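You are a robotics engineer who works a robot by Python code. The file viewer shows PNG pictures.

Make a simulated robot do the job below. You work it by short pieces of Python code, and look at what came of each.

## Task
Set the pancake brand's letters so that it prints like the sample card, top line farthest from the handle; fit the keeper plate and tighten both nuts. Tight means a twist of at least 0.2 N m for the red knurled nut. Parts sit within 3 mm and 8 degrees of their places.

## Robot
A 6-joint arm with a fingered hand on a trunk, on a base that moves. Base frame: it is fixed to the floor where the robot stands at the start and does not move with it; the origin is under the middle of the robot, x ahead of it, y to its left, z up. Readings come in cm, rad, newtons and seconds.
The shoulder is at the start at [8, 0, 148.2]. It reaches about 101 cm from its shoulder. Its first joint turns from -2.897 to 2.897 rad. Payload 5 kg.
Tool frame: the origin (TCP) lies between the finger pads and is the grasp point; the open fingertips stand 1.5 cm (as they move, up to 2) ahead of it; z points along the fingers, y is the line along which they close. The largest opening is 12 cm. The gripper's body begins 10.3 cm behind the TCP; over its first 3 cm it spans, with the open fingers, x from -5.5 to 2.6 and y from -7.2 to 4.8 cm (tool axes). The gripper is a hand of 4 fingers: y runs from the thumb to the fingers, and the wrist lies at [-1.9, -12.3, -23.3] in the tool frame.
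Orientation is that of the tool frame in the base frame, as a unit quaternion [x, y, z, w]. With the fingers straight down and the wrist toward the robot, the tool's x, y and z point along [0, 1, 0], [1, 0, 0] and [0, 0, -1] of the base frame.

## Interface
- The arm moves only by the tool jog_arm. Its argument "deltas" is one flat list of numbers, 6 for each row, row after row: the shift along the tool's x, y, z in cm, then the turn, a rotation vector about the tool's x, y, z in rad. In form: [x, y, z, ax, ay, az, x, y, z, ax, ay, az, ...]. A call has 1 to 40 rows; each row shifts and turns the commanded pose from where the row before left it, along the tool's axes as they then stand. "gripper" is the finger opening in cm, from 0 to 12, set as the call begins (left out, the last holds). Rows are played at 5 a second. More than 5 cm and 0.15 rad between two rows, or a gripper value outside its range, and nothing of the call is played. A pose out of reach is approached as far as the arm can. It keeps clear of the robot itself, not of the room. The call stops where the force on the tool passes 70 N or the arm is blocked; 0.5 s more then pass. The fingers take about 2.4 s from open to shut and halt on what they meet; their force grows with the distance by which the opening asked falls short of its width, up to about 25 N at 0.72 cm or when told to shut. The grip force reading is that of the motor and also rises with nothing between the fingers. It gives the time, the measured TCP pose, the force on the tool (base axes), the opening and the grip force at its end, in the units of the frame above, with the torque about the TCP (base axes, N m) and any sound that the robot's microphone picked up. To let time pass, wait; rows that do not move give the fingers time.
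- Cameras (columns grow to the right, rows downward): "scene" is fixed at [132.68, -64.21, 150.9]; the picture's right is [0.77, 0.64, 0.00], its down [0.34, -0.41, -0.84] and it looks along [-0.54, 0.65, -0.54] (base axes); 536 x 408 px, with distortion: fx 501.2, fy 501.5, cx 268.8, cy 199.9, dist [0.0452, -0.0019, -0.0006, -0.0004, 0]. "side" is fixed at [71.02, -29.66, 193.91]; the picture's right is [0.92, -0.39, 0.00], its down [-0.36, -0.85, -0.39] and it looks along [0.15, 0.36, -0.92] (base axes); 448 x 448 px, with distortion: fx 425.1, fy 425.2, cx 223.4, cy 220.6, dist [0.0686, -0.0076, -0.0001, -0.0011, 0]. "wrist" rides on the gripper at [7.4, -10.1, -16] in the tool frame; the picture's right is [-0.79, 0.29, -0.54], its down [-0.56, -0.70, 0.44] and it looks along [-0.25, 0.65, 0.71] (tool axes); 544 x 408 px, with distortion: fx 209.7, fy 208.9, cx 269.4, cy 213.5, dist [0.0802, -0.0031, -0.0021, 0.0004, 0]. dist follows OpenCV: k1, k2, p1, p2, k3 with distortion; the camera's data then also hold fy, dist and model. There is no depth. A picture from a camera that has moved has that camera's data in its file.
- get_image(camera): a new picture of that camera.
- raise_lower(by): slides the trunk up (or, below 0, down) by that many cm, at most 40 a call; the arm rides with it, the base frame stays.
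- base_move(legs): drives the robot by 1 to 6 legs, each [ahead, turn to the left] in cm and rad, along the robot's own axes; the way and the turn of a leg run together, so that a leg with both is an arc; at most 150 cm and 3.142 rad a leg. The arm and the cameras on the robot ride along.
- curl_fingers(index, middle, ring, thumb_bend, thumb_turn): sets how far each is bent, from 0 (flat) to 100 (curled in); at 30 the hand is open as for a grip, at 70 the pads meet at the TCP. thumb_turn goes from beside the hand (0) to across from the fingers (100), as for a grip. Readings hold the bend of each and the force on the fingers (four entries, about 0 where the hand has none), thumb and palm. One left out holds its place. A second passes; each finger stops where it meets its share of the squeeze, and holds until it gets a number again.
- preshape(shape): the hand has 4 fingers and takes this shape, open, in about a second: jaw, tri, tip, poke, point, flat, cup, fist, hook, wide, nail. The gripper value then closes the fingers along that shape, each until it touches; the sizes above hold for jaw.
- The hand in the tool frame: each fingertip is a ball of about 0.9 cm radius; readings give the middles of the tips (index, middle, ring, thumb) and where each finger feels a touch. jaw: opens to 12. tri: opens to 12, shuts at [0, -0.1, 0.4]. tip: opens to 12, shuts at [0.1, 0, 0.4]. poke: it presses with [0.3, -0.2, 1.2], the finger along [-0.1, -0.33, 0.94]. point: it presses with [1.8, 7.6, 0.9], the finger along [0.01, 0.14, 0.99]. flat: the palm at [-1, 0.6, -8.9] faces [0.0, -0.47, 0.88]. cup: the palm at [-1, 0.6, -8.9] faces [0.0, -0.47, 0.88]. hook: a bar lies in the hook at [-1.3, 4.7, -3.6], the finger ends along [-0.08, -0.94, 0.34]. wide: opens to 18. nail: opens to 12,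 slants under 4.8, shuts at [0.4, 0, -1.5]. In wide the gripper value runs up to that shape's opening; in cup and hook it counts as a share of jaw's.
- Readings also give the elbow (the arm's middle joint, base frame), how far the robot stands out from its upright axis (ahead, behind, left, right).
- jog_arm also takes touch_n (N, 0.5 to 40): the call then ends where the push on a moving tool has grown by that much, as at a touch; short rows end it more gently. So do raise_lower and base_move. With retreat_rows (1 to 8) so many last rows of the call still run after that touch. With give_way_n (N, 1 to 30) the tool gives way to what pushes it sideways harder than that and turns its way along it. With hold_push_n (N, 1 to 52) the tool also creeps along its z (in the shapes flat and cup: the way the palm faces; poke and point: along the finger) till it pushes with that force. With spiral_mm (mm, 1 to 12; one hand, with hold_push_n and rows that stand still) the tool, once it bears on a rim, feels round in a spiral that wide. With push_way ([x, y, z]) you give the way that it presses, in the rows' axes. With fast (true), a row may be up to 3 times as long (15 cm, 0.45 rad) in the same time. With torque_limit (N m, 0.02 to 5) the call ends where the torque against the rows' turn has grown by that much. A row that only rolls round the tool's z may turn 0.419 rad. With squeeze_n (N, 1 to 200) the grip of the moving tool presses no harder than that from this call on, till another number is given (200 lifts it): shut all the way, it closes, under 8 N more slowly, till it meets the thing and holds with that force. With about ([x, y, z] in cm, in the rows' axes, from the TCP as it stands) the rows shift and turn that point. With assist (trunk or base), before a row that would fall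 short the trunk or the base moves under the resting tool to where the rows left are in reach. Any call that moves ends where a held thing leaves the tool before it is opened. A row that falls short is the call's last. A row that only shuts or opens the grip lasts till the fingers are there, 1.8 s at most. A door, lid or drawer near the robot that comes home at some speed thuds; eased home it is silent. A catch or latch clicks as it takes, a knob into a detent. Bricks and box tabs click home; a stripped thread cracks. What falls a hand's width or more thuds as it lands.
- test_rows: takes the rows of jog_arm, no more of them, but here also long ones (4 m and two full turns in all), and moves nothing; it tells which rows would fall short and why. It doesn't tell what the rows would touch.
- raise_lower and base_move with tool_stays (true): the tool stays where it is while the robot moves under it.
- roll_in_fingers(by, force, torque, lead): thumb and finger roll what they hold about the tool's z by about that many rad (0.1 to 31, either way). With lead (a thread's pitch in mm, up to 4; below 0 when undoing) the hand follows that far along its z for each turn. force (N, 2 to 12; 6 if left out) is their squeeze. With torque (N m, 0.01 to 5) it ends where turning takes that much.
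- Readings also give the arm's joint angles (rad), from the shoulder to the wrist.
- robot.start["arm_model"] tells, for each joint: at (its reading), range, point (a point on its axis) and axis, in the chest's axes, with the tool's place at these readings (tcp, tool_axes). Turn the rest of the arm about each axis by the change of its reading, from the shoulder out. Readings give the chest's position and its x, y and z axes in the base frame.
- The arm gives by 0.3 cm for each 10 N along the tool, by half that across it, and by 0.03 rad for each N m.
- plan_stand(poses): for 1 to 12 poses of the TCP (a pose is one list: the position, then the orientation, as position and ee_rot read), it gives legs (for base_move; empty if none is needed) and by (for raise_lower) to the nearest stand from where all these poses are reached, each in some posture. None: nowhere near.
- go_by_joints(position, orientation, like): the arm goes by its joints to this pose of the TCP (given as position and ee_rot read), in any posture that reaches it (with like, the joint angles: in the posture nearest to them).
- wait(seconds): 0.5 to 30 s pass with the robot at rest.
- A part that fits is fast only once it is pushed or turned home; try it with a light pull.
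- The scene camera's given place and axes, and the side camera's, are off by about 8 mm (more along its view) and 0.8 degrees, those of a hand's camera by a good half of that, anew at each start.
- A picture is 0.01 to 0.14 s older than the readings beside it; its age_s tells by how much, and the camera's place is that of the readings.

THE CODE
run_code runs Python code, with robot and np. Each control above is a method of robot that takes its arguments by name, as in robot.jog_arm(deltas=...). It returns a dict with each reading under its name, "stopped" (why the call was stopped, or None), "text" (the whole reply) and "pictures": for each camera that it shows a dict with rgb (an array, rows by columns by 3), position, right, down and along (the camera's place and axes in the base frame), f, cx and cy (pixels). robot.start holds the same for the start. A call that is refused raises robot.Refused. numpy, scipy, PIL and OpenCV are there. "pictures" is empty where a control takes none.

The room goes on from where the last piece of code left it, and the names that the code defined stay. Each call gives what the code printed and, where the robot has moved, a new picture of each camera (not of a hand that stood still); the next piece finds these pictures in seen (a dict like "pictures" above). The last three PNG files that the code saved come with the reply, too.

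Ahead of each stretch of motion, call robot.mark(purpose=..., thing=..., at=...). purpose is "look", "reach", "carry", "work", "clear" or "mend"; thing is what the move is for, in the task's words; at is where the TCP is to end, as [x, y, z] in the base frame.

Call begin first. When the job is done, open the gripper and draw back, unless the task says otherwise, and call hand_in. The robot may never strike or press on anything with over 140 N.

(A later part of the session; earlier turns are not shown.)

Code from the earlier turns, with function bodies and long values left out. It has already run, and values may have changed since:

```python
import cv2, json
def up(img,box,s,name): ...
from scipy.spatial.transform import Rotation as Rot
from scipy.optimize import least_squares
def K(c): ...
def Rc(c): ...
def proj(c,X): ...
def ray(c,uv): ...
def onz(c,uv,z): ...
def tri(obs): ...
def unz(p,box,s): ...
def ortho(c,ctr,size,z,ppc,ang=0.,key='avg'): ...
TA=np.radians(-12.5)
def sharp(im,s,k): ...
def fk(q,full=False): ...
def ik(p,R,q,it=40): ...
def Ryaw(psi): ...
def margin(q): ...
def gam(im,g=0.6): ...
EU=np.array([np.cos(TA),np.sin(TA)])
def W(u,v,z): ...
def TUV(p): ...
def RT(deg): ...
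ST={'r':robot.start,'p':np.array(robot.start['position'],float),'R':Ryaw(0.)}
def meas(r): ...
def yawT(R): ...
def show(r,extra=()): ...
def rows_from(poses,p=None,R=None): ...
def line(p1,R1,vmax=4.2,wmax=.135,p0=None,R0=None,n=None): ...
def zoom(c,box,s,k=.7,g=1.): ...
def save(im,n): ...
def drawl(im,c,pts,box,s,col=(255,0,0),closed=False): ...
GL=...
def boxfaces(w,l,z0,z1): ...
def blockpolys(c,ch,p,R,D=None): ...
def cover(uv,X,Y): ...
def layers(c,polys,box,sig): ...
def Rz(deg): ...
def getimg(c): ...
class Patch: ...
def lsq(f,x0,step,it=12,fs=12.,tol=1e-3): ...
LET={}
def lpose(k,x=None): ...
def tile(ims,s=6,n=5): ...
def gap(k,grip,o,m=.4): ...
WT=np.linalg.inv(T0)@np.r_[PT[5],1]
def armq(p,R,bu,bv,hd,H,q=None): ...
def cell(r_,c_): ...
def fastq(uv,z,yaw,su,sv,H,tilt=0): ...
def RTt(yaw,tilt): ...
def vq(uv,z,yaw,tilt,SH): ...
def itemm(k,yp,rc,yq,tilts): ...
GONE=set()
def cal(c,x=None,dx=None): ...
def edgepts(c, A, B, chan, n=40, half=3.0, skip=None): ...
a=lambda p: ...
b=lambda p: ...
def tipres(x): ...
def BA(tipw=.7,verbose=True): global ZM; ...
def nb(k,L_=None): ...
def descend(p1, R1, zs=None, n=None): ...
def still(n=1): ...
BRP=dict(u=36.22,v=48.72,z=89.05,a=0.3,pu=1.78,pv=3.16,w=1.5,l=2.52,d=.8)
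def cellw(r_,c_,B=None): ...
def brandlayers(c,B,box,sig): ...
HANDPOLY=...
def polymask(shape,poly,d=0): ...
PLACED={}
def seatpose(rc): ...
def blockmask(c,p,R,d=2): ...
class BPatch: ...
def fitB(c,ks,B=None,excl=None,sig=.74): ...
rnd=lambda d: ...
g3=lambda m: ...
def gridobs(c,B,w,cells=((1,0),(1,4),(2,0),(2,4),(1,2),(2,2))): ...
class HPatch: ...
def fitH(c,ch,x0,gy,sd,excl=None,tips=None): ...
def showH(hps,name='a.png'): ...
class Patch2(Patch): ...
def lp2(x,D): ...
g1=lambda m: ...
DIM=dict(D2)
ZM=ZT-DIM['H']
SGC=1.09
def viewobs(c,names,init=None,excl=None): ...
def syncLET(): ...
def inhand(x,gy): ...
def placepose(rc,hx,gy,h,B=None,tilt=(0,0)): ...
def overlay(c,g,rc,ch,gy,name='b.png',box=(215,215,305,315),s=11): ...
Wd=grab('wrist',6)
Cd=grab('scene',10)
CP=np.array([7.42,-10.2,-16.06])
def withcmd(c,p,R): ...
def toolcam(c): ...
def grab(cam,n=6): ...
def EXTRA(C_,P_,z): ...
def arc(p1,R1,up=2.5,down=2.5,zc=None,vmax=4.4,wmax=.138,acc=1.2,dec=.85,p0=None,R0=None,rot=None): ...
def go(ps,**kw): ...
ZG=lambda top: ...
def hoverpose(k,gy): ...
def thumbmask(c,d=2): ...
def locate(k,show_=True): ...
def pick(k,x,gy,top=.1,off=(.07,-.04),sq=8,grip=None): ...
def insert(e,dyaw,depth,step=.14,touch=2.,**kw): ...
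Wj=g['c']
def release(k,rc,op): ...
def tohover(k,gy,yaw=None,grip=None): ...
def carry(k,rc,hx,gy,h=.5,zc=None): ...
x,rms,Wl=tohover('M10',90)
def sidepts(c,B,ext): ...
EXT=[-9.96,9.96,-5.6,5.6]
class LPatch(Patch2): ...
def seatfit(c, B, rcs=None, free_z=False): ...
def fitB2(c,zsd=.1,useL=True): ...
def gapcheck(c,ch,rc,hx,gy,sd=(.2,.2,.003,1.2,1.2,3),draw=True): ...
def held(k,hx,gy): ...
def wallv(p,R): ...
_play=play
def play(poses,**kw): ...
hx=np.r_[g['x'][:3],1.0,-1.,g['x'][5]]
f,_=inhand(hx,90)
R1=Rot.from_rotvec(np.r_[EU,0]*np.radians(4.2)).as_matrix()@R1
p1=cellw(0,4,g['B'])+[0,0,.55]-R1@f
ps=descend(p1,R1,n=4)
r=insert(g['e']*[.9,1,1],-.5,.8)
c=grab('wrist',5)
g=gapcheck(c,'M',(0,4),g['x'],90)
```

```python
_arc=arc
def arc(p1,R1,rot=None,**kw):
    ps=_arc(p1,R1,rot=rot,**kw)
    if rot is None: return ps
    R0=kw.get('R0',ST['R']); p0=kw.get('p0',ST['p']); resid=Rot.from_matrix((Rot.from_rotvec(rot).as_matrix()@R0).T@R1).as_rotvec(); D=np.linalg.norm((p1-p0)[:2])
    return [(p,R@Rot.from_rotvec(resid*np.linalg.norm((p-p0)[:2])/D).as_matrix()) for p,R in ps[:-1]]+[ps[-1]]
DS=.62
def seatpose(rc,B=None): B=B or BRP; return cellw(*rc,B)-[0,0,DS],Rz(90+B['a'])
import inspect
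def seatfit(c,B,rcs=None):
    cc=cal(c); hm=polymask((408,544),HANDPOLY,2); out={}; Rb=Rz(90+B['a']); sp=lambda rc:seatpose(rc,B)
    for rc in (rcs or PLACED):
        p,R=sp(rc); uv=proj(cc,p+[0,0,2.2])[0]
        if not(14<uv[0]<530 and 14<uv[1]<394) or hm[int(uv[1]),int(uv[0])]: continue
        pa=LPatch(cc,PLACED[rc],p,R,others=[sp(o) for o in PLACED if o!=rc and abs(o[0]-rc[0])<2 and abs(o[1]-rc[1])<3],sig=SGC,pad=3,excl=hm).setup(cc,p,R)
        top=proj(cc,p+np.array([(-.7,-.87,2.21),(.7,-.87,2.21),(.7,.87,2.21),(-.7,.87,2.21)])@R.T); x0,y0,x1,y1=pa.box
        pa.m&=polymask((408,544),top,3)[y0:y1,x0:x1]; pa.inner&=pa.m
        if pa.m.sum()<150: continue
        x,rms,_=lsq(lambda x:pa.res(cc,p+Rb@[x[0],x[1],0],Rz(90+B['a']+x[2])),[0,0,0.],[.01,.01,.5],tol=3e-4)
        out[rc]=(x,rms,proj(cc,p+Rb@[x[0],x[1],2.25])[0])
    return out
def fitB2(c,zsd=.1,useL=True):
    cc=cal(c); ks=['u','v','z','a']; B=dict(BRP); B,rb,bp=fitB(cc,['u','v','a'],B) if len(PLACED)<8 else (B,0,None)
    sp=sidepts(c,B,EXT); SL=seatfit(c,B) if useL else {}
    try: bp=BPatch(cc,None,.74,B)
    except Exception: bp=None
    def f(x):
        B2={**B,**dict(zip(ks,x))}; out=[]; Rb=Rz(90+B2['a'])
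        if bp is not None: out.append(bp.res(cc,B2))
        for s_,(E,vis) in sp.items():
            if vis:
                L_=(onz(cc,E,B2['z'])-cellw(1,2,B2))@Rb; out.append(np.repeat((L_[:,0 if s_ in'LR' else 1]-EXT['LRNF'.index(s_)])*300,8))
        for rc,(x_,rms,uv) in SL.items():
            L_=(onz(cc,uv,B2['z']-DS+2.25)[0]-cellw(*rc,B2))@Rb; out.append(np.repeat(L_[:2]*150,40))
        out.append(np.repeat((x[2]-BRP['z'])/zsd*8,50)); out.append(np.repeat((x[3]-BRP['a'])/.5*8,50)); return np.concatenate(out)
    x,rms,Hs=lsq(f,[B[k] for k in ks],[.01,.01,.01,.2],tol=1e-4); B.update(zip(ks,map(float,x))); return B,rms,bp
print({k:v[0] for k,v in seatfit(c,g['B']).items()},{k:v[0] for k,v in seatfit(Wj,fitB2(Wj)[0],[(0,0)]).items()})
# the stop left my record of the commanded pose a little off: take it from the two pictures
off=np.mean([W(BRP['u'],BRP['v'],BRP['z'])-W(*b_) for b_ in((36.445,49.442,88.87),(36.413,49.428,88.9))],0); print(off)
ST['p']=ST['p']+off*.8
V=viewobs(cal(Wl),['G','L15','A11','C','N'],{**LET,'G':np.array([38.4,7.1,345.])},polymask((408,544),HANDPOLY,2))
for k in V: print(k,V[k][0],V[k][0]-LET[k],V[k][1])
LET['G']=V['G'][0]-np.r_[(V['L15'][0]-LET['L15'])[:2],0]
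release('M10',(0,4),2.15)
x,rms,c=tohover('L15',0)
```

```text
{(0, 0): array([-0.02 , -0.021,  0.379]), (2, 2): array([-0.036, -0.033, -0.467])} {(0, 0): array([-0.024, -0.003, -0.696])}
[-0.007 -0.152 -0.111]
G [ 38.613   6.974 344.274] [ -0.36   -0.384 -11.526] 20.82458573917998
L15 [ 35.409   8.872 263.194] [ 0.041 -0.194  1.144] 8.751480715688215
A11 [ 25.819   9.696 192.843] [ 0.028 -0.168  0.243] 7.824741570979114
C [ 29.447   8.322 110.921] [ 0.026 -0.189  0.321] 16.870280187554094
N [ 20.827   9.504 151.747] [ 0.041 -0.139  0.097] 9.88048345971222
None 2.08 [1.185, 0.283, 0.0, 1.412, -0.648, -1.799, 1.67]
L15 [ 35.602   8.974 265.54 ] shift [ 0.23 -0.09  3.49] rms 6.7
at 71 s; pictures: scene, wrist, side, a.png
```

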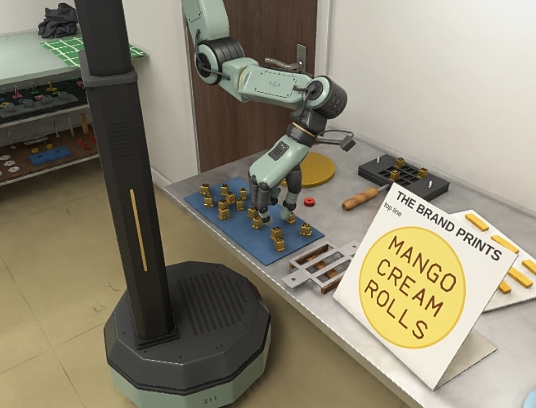

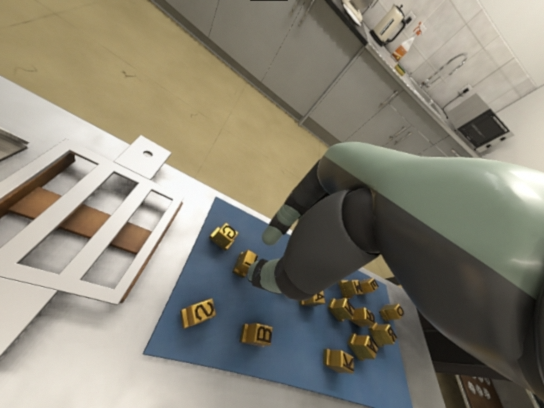

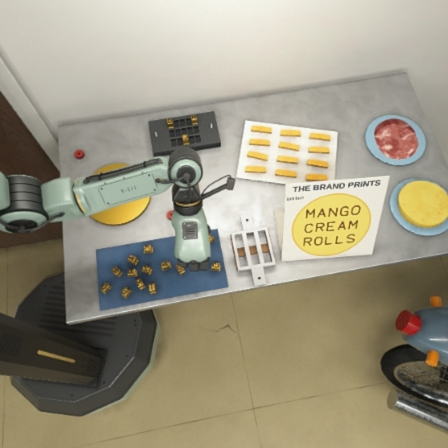

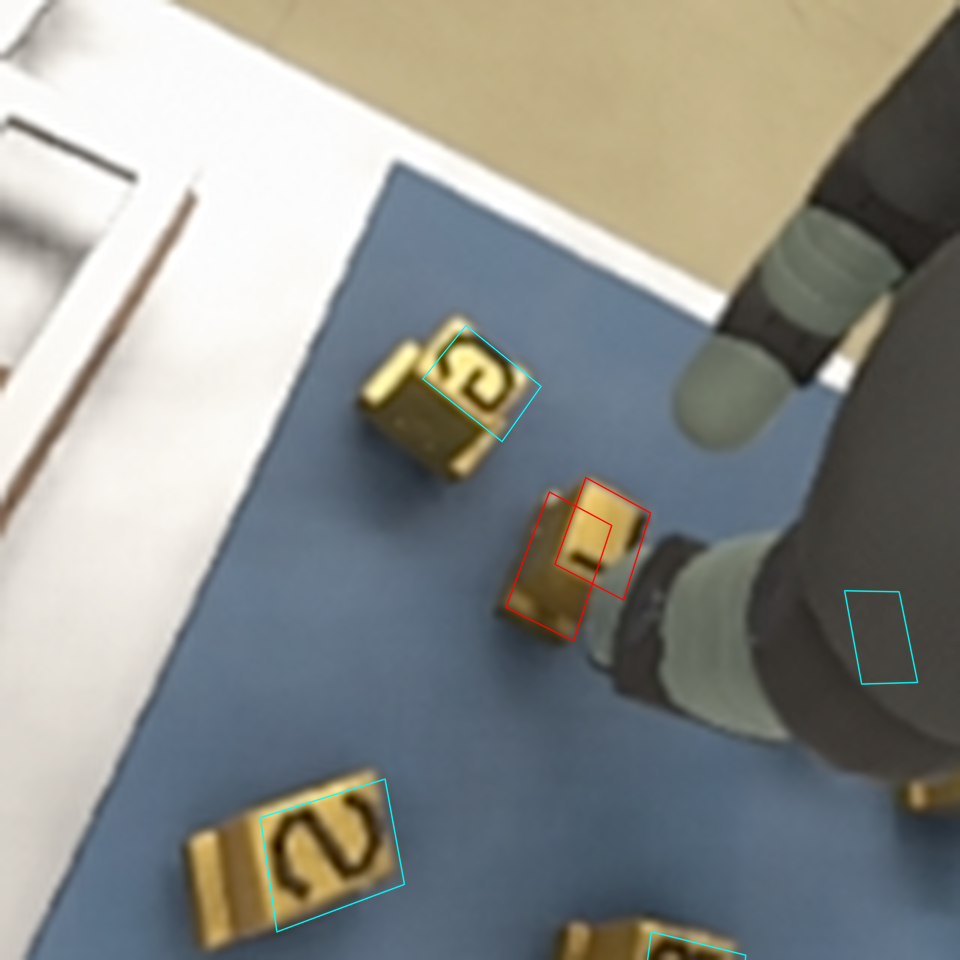

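```python
WK1=c
def refine(k,c):
    cc=cal(c); ex=thumbmask(c)|polymask((408,544),HANDPOLY[4:-4],2); names=[]
    for o in LET:
        if o in GONE or o==k: continue
        uv=proj(cc,lpose(o)[0]+[0,0,1.5])[0]
        if 25<uv[0]<520 and 25<uv[1]<385 and not cv2.dilate(ex.astype(np.uint8),np.ones((21,21),np.uint8))[int(uv[1]),int(uv[0])]: names.append(o)
    names=sorted(names,key=lambda o:np.linalg.norm(LET[o][:2]-LET[k][:2]))[:7]
    V=viewobs(cc,names,LET,ex); V={o:v for o,v in V.items() if o!='G'}
    def f(x):
        Rr=Rot.from_euler('z',x[3]/50).as_matrix(); ctr=W(*LET[k][:2],0)
        return np.concatenate([(onz(cc,v[2],ZM+x[2]+DIM['H']*.8)[0]-(ctr+Rr@(W(*LET[o][:2],0)-ctr)))[:2]-x[:2] for o,v in V.items()]+[[x[2]*.3,x[3]*.15]])
    s=least_squares(f,np.zeros(4),loss='soft_l1',f_scale=.03); dz=s.x[2]
    x0,rms,uv,pa=viewobs(cc,[k],LET,ex)[k]; x=np.r_[TUV(onz(cc,uv,ZM+dz+DIM['H']*.8)[0])[:2],x0[2]]
    xm=np.r_[TUV(W(*LET[k][:2],0)+[s.x[0],s.x[1],0])[:2],LET[k][2]+np.degrees(s.x[3]/50)]
    print(list(V),'dz',round(dz,3),'res',np.abs(s.fun[:-2]).max(initial=0).round(2),'direct',x,'from map',xm)
    return (x+xm)/2 if np.linalg.norm(x[:2]-xm[:2])<.25 else x,dz
def pick(k,x,gy,top=.1,off=(.1,-.04),sq=8,grip=None,dz=0.):
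    R=RT(x[2]-gy); tgt=W(x[0],x[1],ZG(top)+dz)-R@[off[0],off[1],0]
    robot.mark(purpose='reach',thing='letter '+k[0],at=tgt.tolist())
    kw={} if grip is None else dict(gripper=grip)
    r=play(descend(tgt,R),touch_n=4,**kw)
    if r['stopped']: show(r,('fingertips','touch')); raise RuntimeError('touched')
    r=play(still(),gripper=0,squeeze_n=sq); print('z read-cmd',round(r['position'][2]-tgt[2],2),'open',r['opening'],'ff',r['finger forces'],'tips',r['fingertips'][0],r['fingertips'][3],'touch',r.get('touch'),r['stopped'])
    return np.array([off[0],off[1],top+.4,0,0,0.])
save(sharp(ortho(cal(c),W(38.4,14.8,0),(4,4),ZM+2.3,150,TA+np.radians(33-90)),12,.7),'c.png')
x,dz=refine('L15',c)
hx=pick('L15',x,0,top=.25,dz=dz); hx=held('L15',hx,0)
c=carry('L15',(2,1),hx,0); g=gapcheck(c,'L',(2,1),hx,0); showH([(g['hp'],g['x'])])
```

```text
['S', 'B', 'N', 'K', 'A5', 'R4'] dz -0.057 res 0.03 direct [ 35.578   8.946 265.54 ] from map [ 35.582   8.975 262.298]
z read-cmd -0.01 open 1.31 ff [6.9, 0.0, 0.0, 0.0, 6.9, 0.0] tips [0.18, 1.5, 0.49] [-0.06, -1.78, 0.29] touch [[0.23, 0.94, 0.47], None, None, [-0.02, -0.9, 0.38]] None
held [ 0.106 -0.021  0.65  -0.516 -1.882 -2.905] 9.0
stop None open 1.38 ff [7.6, 0.0, 0.0, 0.1, 7.3, 0.1] tips [0.18, 1.5, 0.49] [-0.06, -1.78, 0.29] touch [[0.21, 0.82, 0.47], None, None, [0.07, -0.9, 0.43]]
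brand [36.531, 49.142, 88.838, 0.707] 6.0 | hand [ 0.146 -0.12   0.65  -0.    -0.256 -1.903] 3.6 | foot-pocket [-0.122  0.054  0.436] rot [-0.  -0.3 -0.3]
at 80 s; pictures: scene, wrist, side, c.png, b.png, a.png
```

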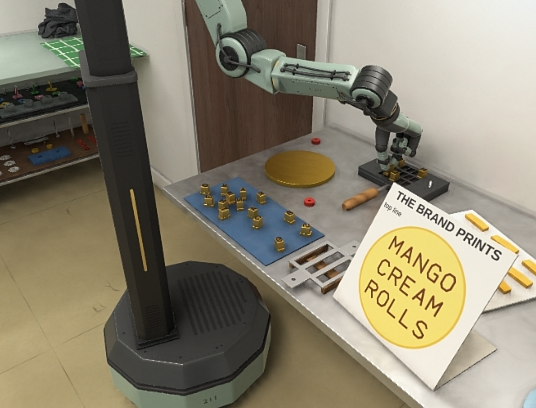

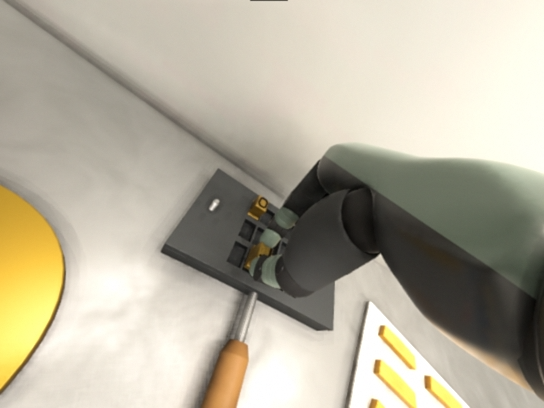

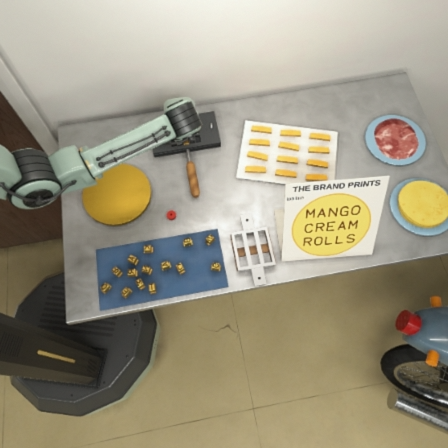

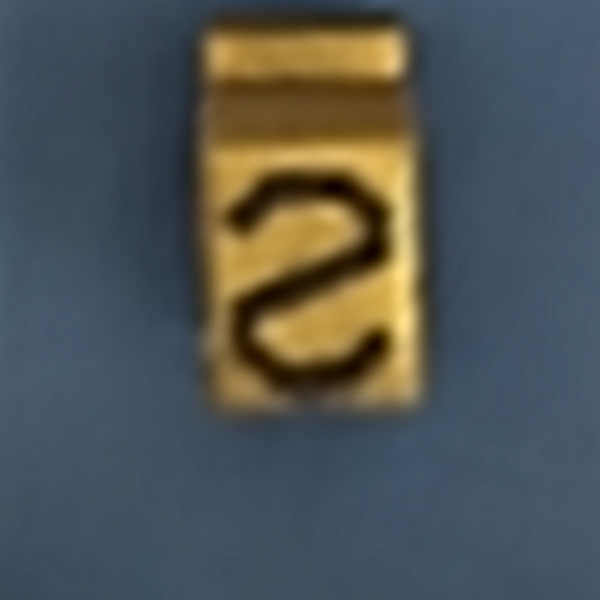

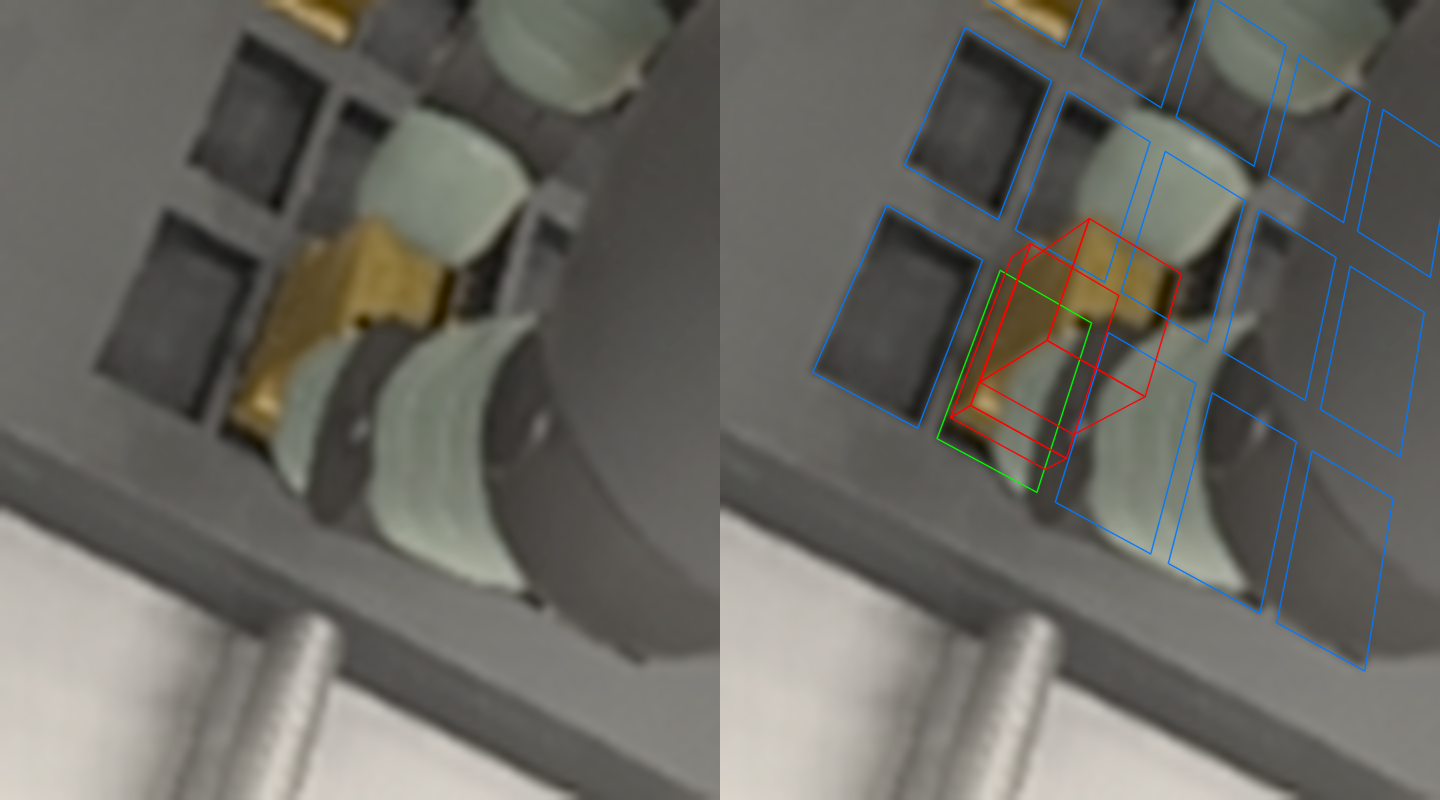

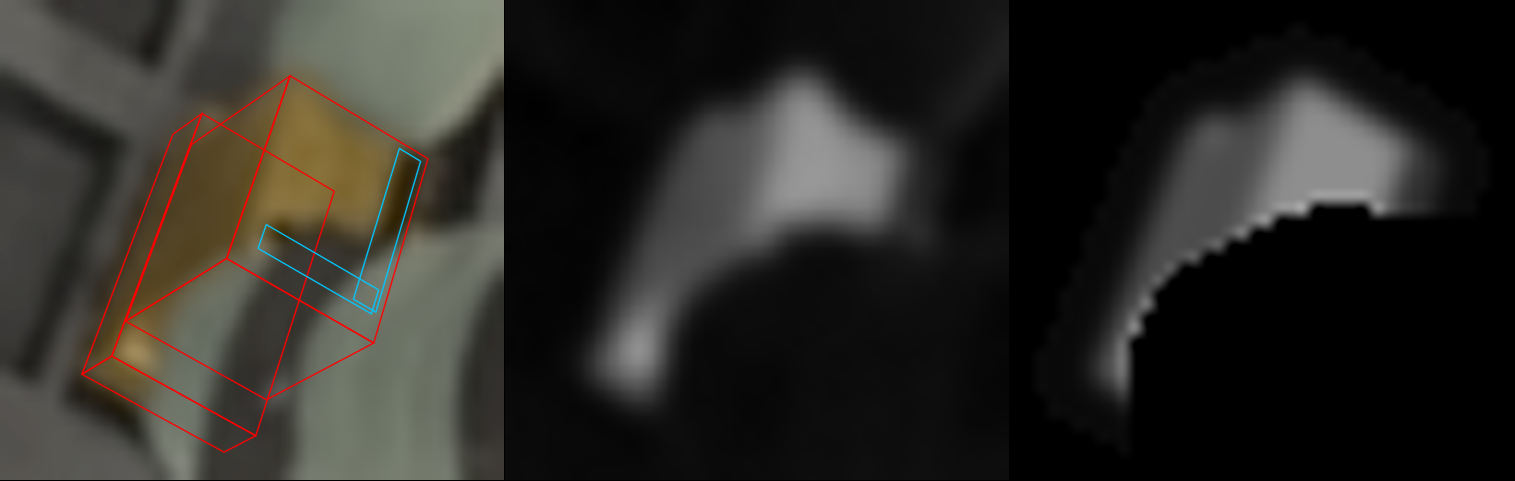

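```python
def shiftof(c0,c1,poly):
    m=polymask((408,544),poly); ys,xs=np.where(m); a0=getimg(c0); a1=getimg(c1)
    ft=lambda a:np.stack([(a[...,1]-.5*a[...,0]-.5*a[...,2])/(a.mean(2)+20)*600,np.log(a.mean(2)+10)*40],-1).astype(np.float32)
    f0,f1=ft(a0),ft(a1)
    def f(x):
        v=cv2.remap(f1,(xs+x[0]).astype(np.float32)[None],(ys+x[1]).astype(np.float32)[None],cv2.INTER_CUBIC)[0]; d=v-f0[ys,xs]; return (d-d.mean(0)).ravel()
    return lsq(f,[0,0.],.1,fs=4,tol=1e-4)[0]
TP=[(254,264),(259,260),(270,260),(281,260),(281,279),(266,277),(254,273)]; IP=[(269,229),(273,222),(278,213),(292,215),(286,226),(279,236),(270,236)]
st,si=shiftof(Wd,c,TP),shiftof(Wd,c,IP); print(st,si)
tc=toolcam(c)
J=lambda P_:np.stack([(proj(tc,P_+e*.01)[0]-proj(tc,P_)[0])/.01 for e in np.eye(3)],1)
print(np.linalg.solve(J(np.array([0,-2.6,-1.2]))[:,:2],st),np.linalg.solve(J(np.array([.1,2.6,-1.2]))[:,:2],si))
Cx=grab('scene',10); save(np.hstack([zoom(Cd,(380,135,430,190),14,g=.7),zoom(Cx,(372,145,422,200),14,g=.7)]),'a.png')
```

```text
[-0.037 -0.55 ] [-0.29   0.689]
[0.019 0.041] [ 0.006 -0.098]
at 80 s; pictures: a.png
```

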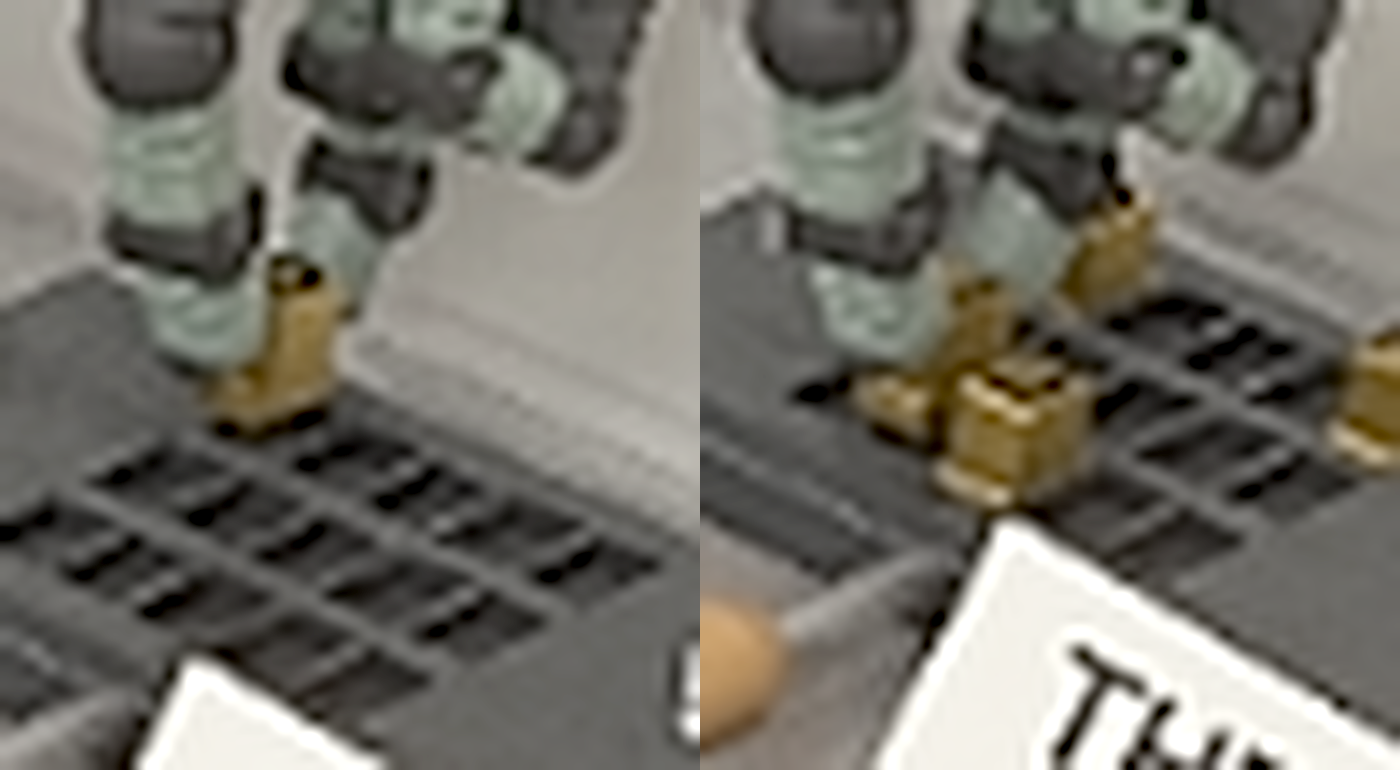

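```python
hx=g['x'].copy(); hx[1]=-.055
g=gapcheck(c,'L',(2,1),hx,0,sd=(.2,.025,.1,1.2,1.2,3),draw=False)
r=insert(g['e'],g['er'][2]*.6,.66)
c=grab('wrist',5); g=gapcheck(c,'L',(2,1),g['x'],0,sd=(.2,.025,.1,2,2,3))
```

```text
brand [36.531, 49.142, 88.838, 0.707] 6.0 | hand [ 0.121 -0.063  0.721  0.1   -0.32  -1.863] 3.7 | foot-pocket [-0.092  0.106  0.365] rot [-0.1 -0.3 -0.4]
9 rows; stopped in row 8: the force on the tool changed by as much as was asked; the commanded pose now lies on the row's line, as far along as the tool got | below rim ~ read 0.18 cmd 0.27 F [-0.4, 0.2, -0.2] ff [7.9, 0.0, 0.0, 0.1, 7.4, 0.0]
brand [36.522, 49.106, 88.774, 0.426] 5.7 | hand [ 0.12  -0.061  0.712  0.062 -0.488 -1.777] 4.2 | foot-pocket [ 0.031  0.029 -0.196] rot [-0.1 -0.5  0. ]
at 82 s; pictures: scene, wrist, side, b.png
```

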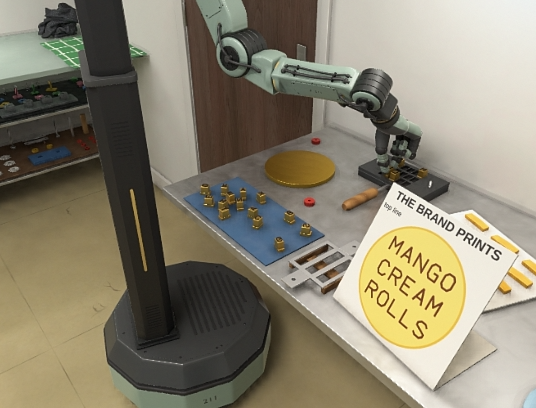

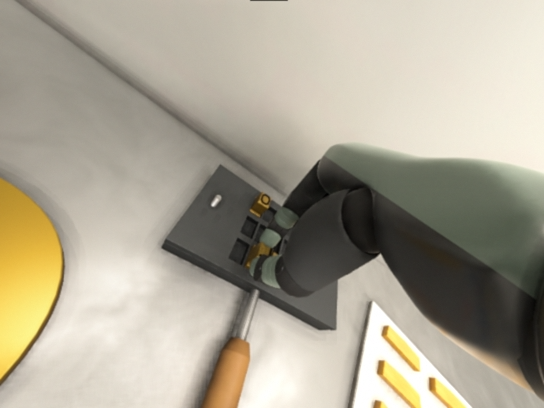

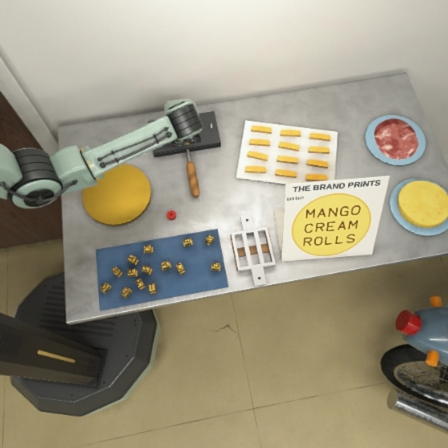

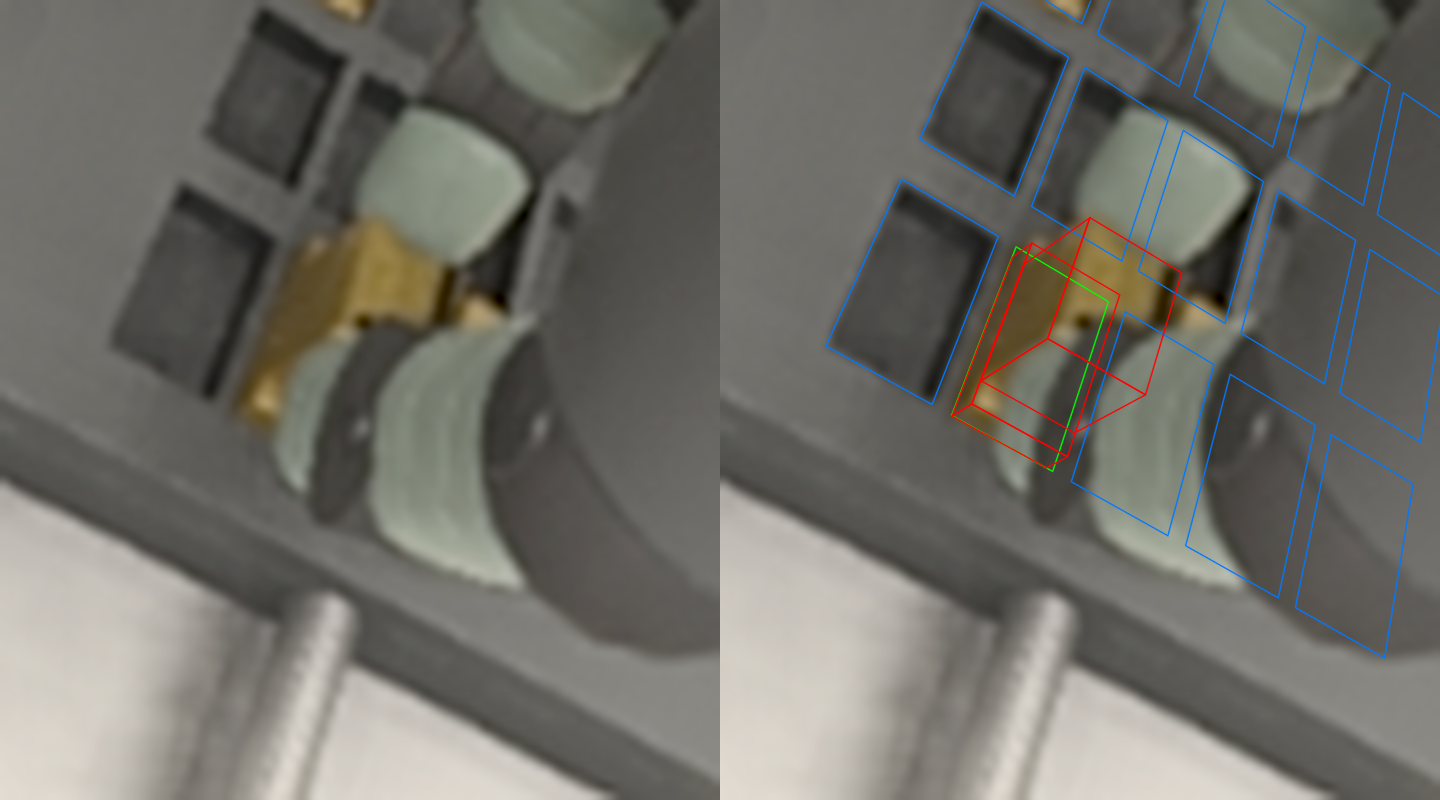

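```python
def pushdown(d,step=.11,touch=4.5,lat=(0,0)):
    p=ST['p'].copy(); R=ST['R']; n=int(np.ceil(d/step)); L_=Rz(90+BRP['a'])@[lat[0],lat[1],0]
    ps=[(p+L_-[0,0,d*(i+1)/n],R) for i in range(n)]
    r=play(ps,touch_n=touch); pm,_=meas(r)
    if r['stopped']:
        import re; m=re.search(r'row (\d+)',r['stopped']); row=int(m.group(1)) if m else len(ps)
        ST['p']=np.r_[(p+L_)[:2],np.clip(pm[2],ps[row-1][0][2],p[2])]; ST['R']=R
    print(len(ps),'rows;',r['stopped'],'| went',round(p[2]-pm[2],2),'F',r['ft_force'],'ff',r['finger forces']); return r
r=pushdown(.42)
c=grab('wrist',5); g=gapcheck(c,'L',(2,1),g['x'],0,sd=(.2,.025,.1,2,2,3))
```

```text
4 rows; None | went 0.27 F [0.4, 0.4, -1.5] ff [7.9, 0.0, 0.1, 0.0, 7.7, 0.0]
brand [36.472, 49.091, 88.687, 0.451] 5.9 | hand [ 0.098 -0.061  0.715 -0.224 -1.988 -1.695] 4.2 | foot-pocket [ 0.15   0.053 -0.532] rot [ 0.2 -2.  -0.1]
at 83 s; pictures: scene, wrist, side, b.png
```

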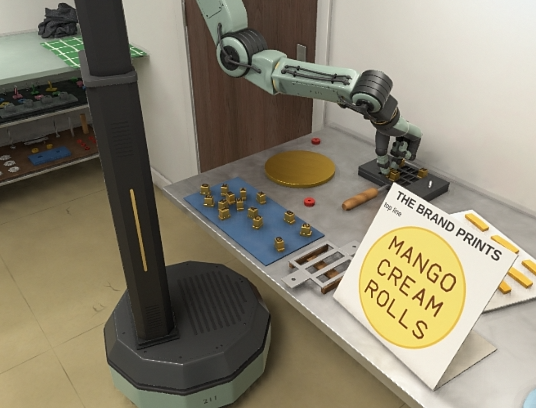

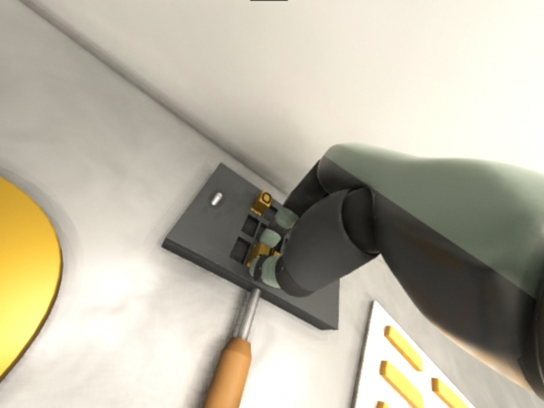

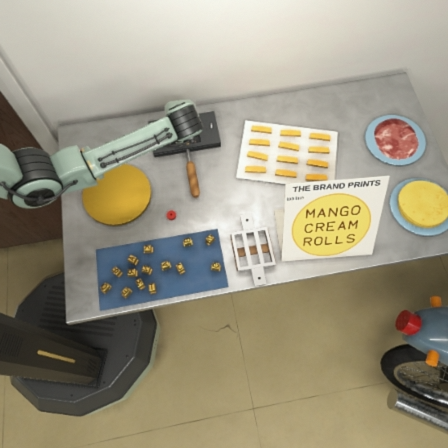

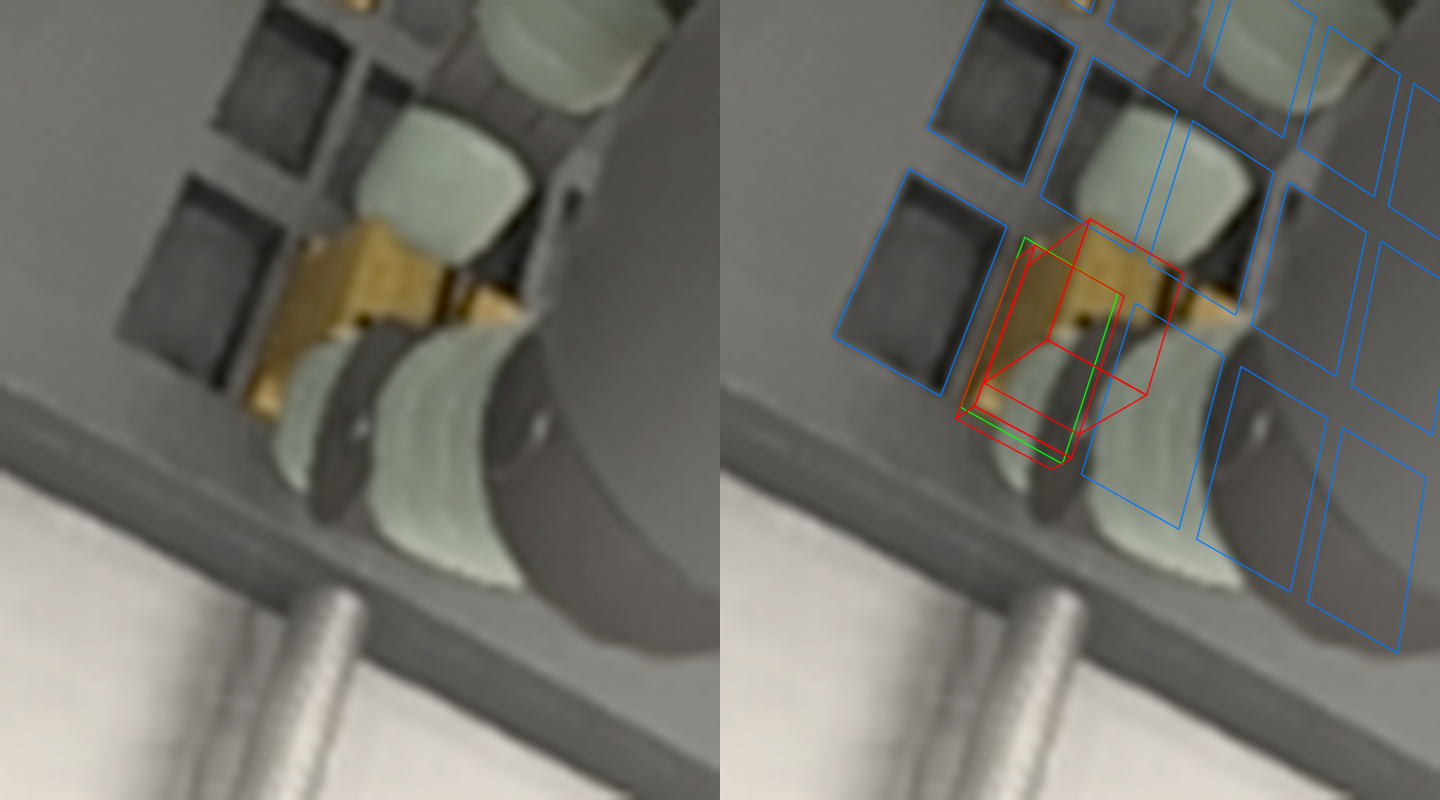

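```python
GL['S']=[[(1,.6),(.5,1),(-.5,1),(-1,.65),(-1,.35),(1,-.35),(1,-.65),(.5,-1),(-.5,-1),(-1,-.6)]]
GL['C']=[[(1,.6),(.45,1),(-.45,1),(-1,.45),(-1,-.45),(-.45,-1),(.45,-1),(1,-.6)]]
release('L15',(2,1),2.15)
V=viewobs(cal(WK1),['G','S','B'],LET,thumbmask(WK1)); d=np.mean([V[o][0]-LET[o] for o in('S','B')],0); LET['G']=V['G'][0]-np.r_[d[:2],0]; LET['S'][2]=V['S'][0][2]; print(LET['G'],LET['S'])
x,rms,c=tohover('G',0); x,dz=refine('G',c); WK2=c
```

```text
[ 38.604   7.155 344.09 ] [38.39  14.857 34.159]
None 2.14 [1.485, 0.079, 0.0, 1.688, -0.035, -1.122, 0.059]
G [ 38.71    7.152 342.601] shift [ 0.11 -0.   -1.49] rms 17.9
['S', 'C', 'B'] dz -0.205 res 0.04 direct [ 38.798   7.051 342.601] from map [ 38.835   7.038 344.254]
at 89 s; pictures: scene, wrist, side, a.png
```

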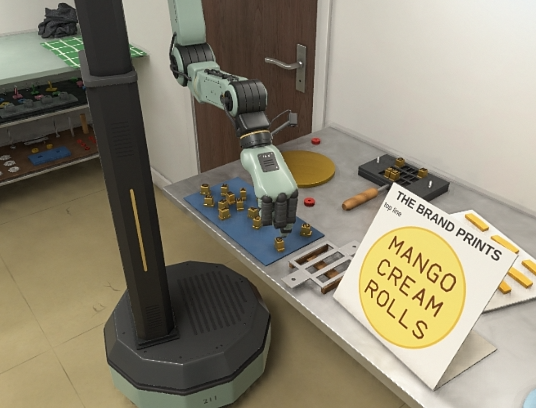

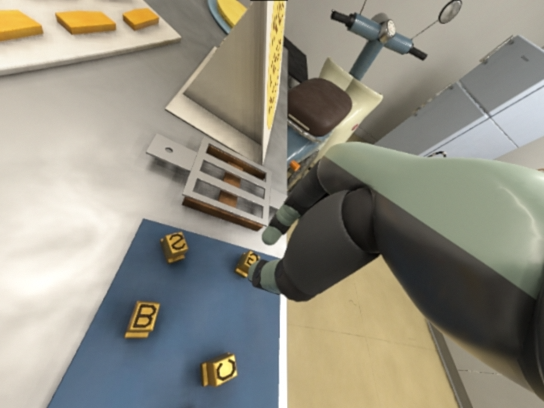

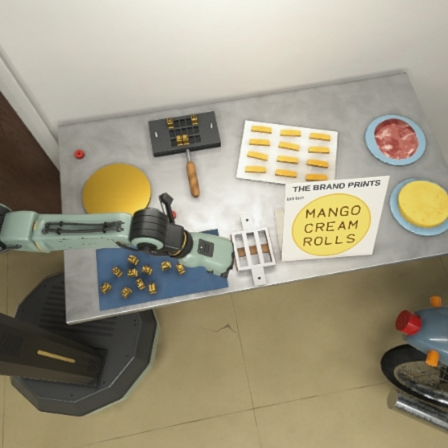

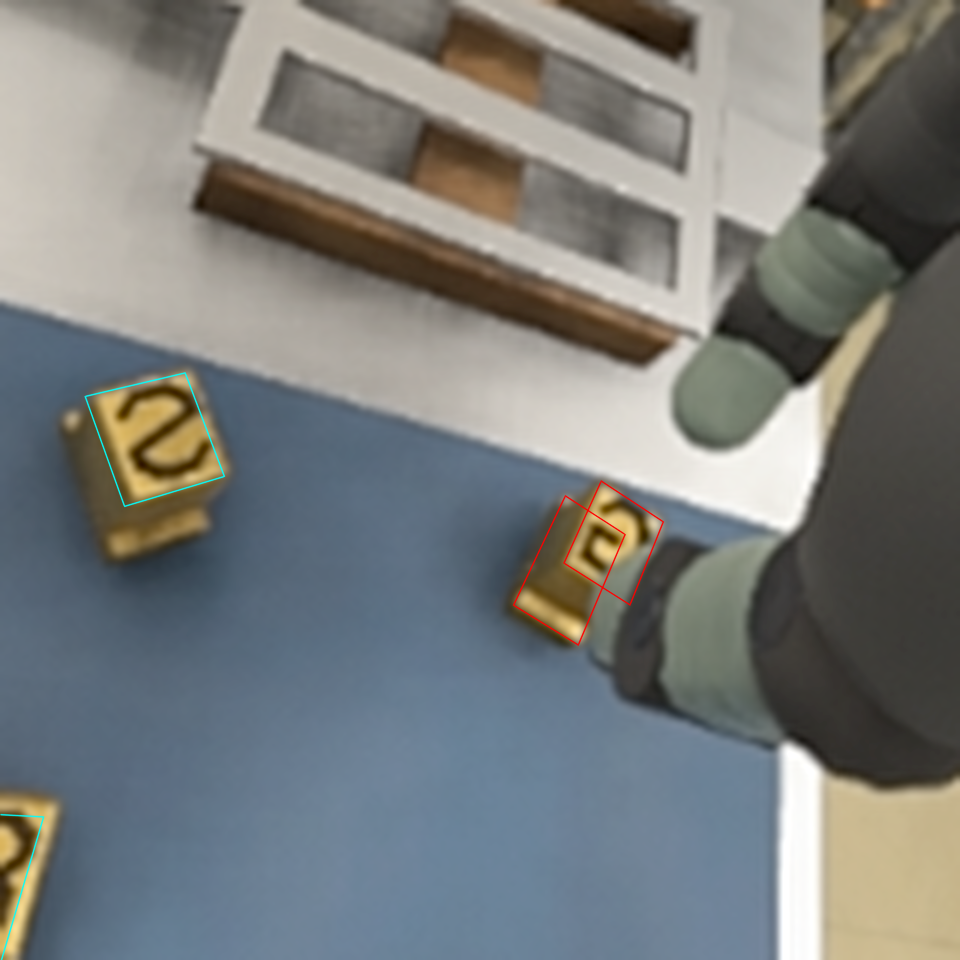

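```python
def fingery(c,gy):
    tc=toolcam(c); J=lambda P_:np.stack([(proj(tc,P_+e*.01)[0]-proj(tc,P_)[0])/.01 for e in np.eye(3)],1)
    ref,y0=(Wd,-.026) if gy==0 else (Wj,-.06); sh=np.array([0,0.]) if gy==0 else np.array([.6,-1.8])
    a_=np.linalg.solve(J(np.array([0,-2.6,-1.2]))[:,:2],shiftof(ref,c,np.array(TP)+sh)); b_=np.linalg.solve(J(np.array([.1,2.6,-1.2]))[:,:2],shiftof(ref,c,np.array(IP)-sh*.7))
    print('finger shifts',a_.round(2),b_.round(2)); return y0+(a_[1]+b_[1])/2
def fetch(k,x,dz,gy,rc,top=.1,grip=None):
    ST['p']=ST['p']-[0,0,dz*.8]; dz*=.2
    hx=pick(k,x,gy,top=top,dz=dz,grip=grip); hx=held(k,hx,gy); hx[2]+=.04
    c=carry(k,rc,hx,gy); hx[1]=fingery(c,gy)
    g=gapcheck(c,k[0],rc,hx,gy,sd=(.2,.035,.07,1.2,1.2,3)); showH([(g['hp'],g['x'])]); return g
g=fetch('G',x,dz,0,(0,1))
```

```text
z read-cmd 0.12 open 1.11 ff [8.1, 0.0, 0.1, 0.1, 7.9, 0.0] tips [0.23, 1.48, 0.53] [-0.01, -1.71, 0.31] touch [[0.22, 0.83, 0.55], None, None, [-0.01, -0.91, 0.34]] None
held [ 0.161 -0.137  0.5    0.032  0.698 -4.379] 6.7
stop None open 1.11 ff [7.6, 0.0, 0.1, 0.0, 7.6, 0.1] tips [0.19, 1.42, 0.46] [0.04, -1.82, 0.29] touch [[0.21, 0.82, 0.48], None, None, [0.02, -1.0, 0.46]]
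finger shifts [-0.01 -0.02] [ 0.04 -0.33]
brand [36.423, 49.091, 88.746, 0.663] 14.0 | hand [ 0.16  -0.188  0.521  0.455  0.875 -3.568] 6.0 | foot-pocket [0.013 0.134 0.547] rot [-0.4  0.9  0.3]
at 96 s; pictures: scene, wrist, side, b.png, a.png
```

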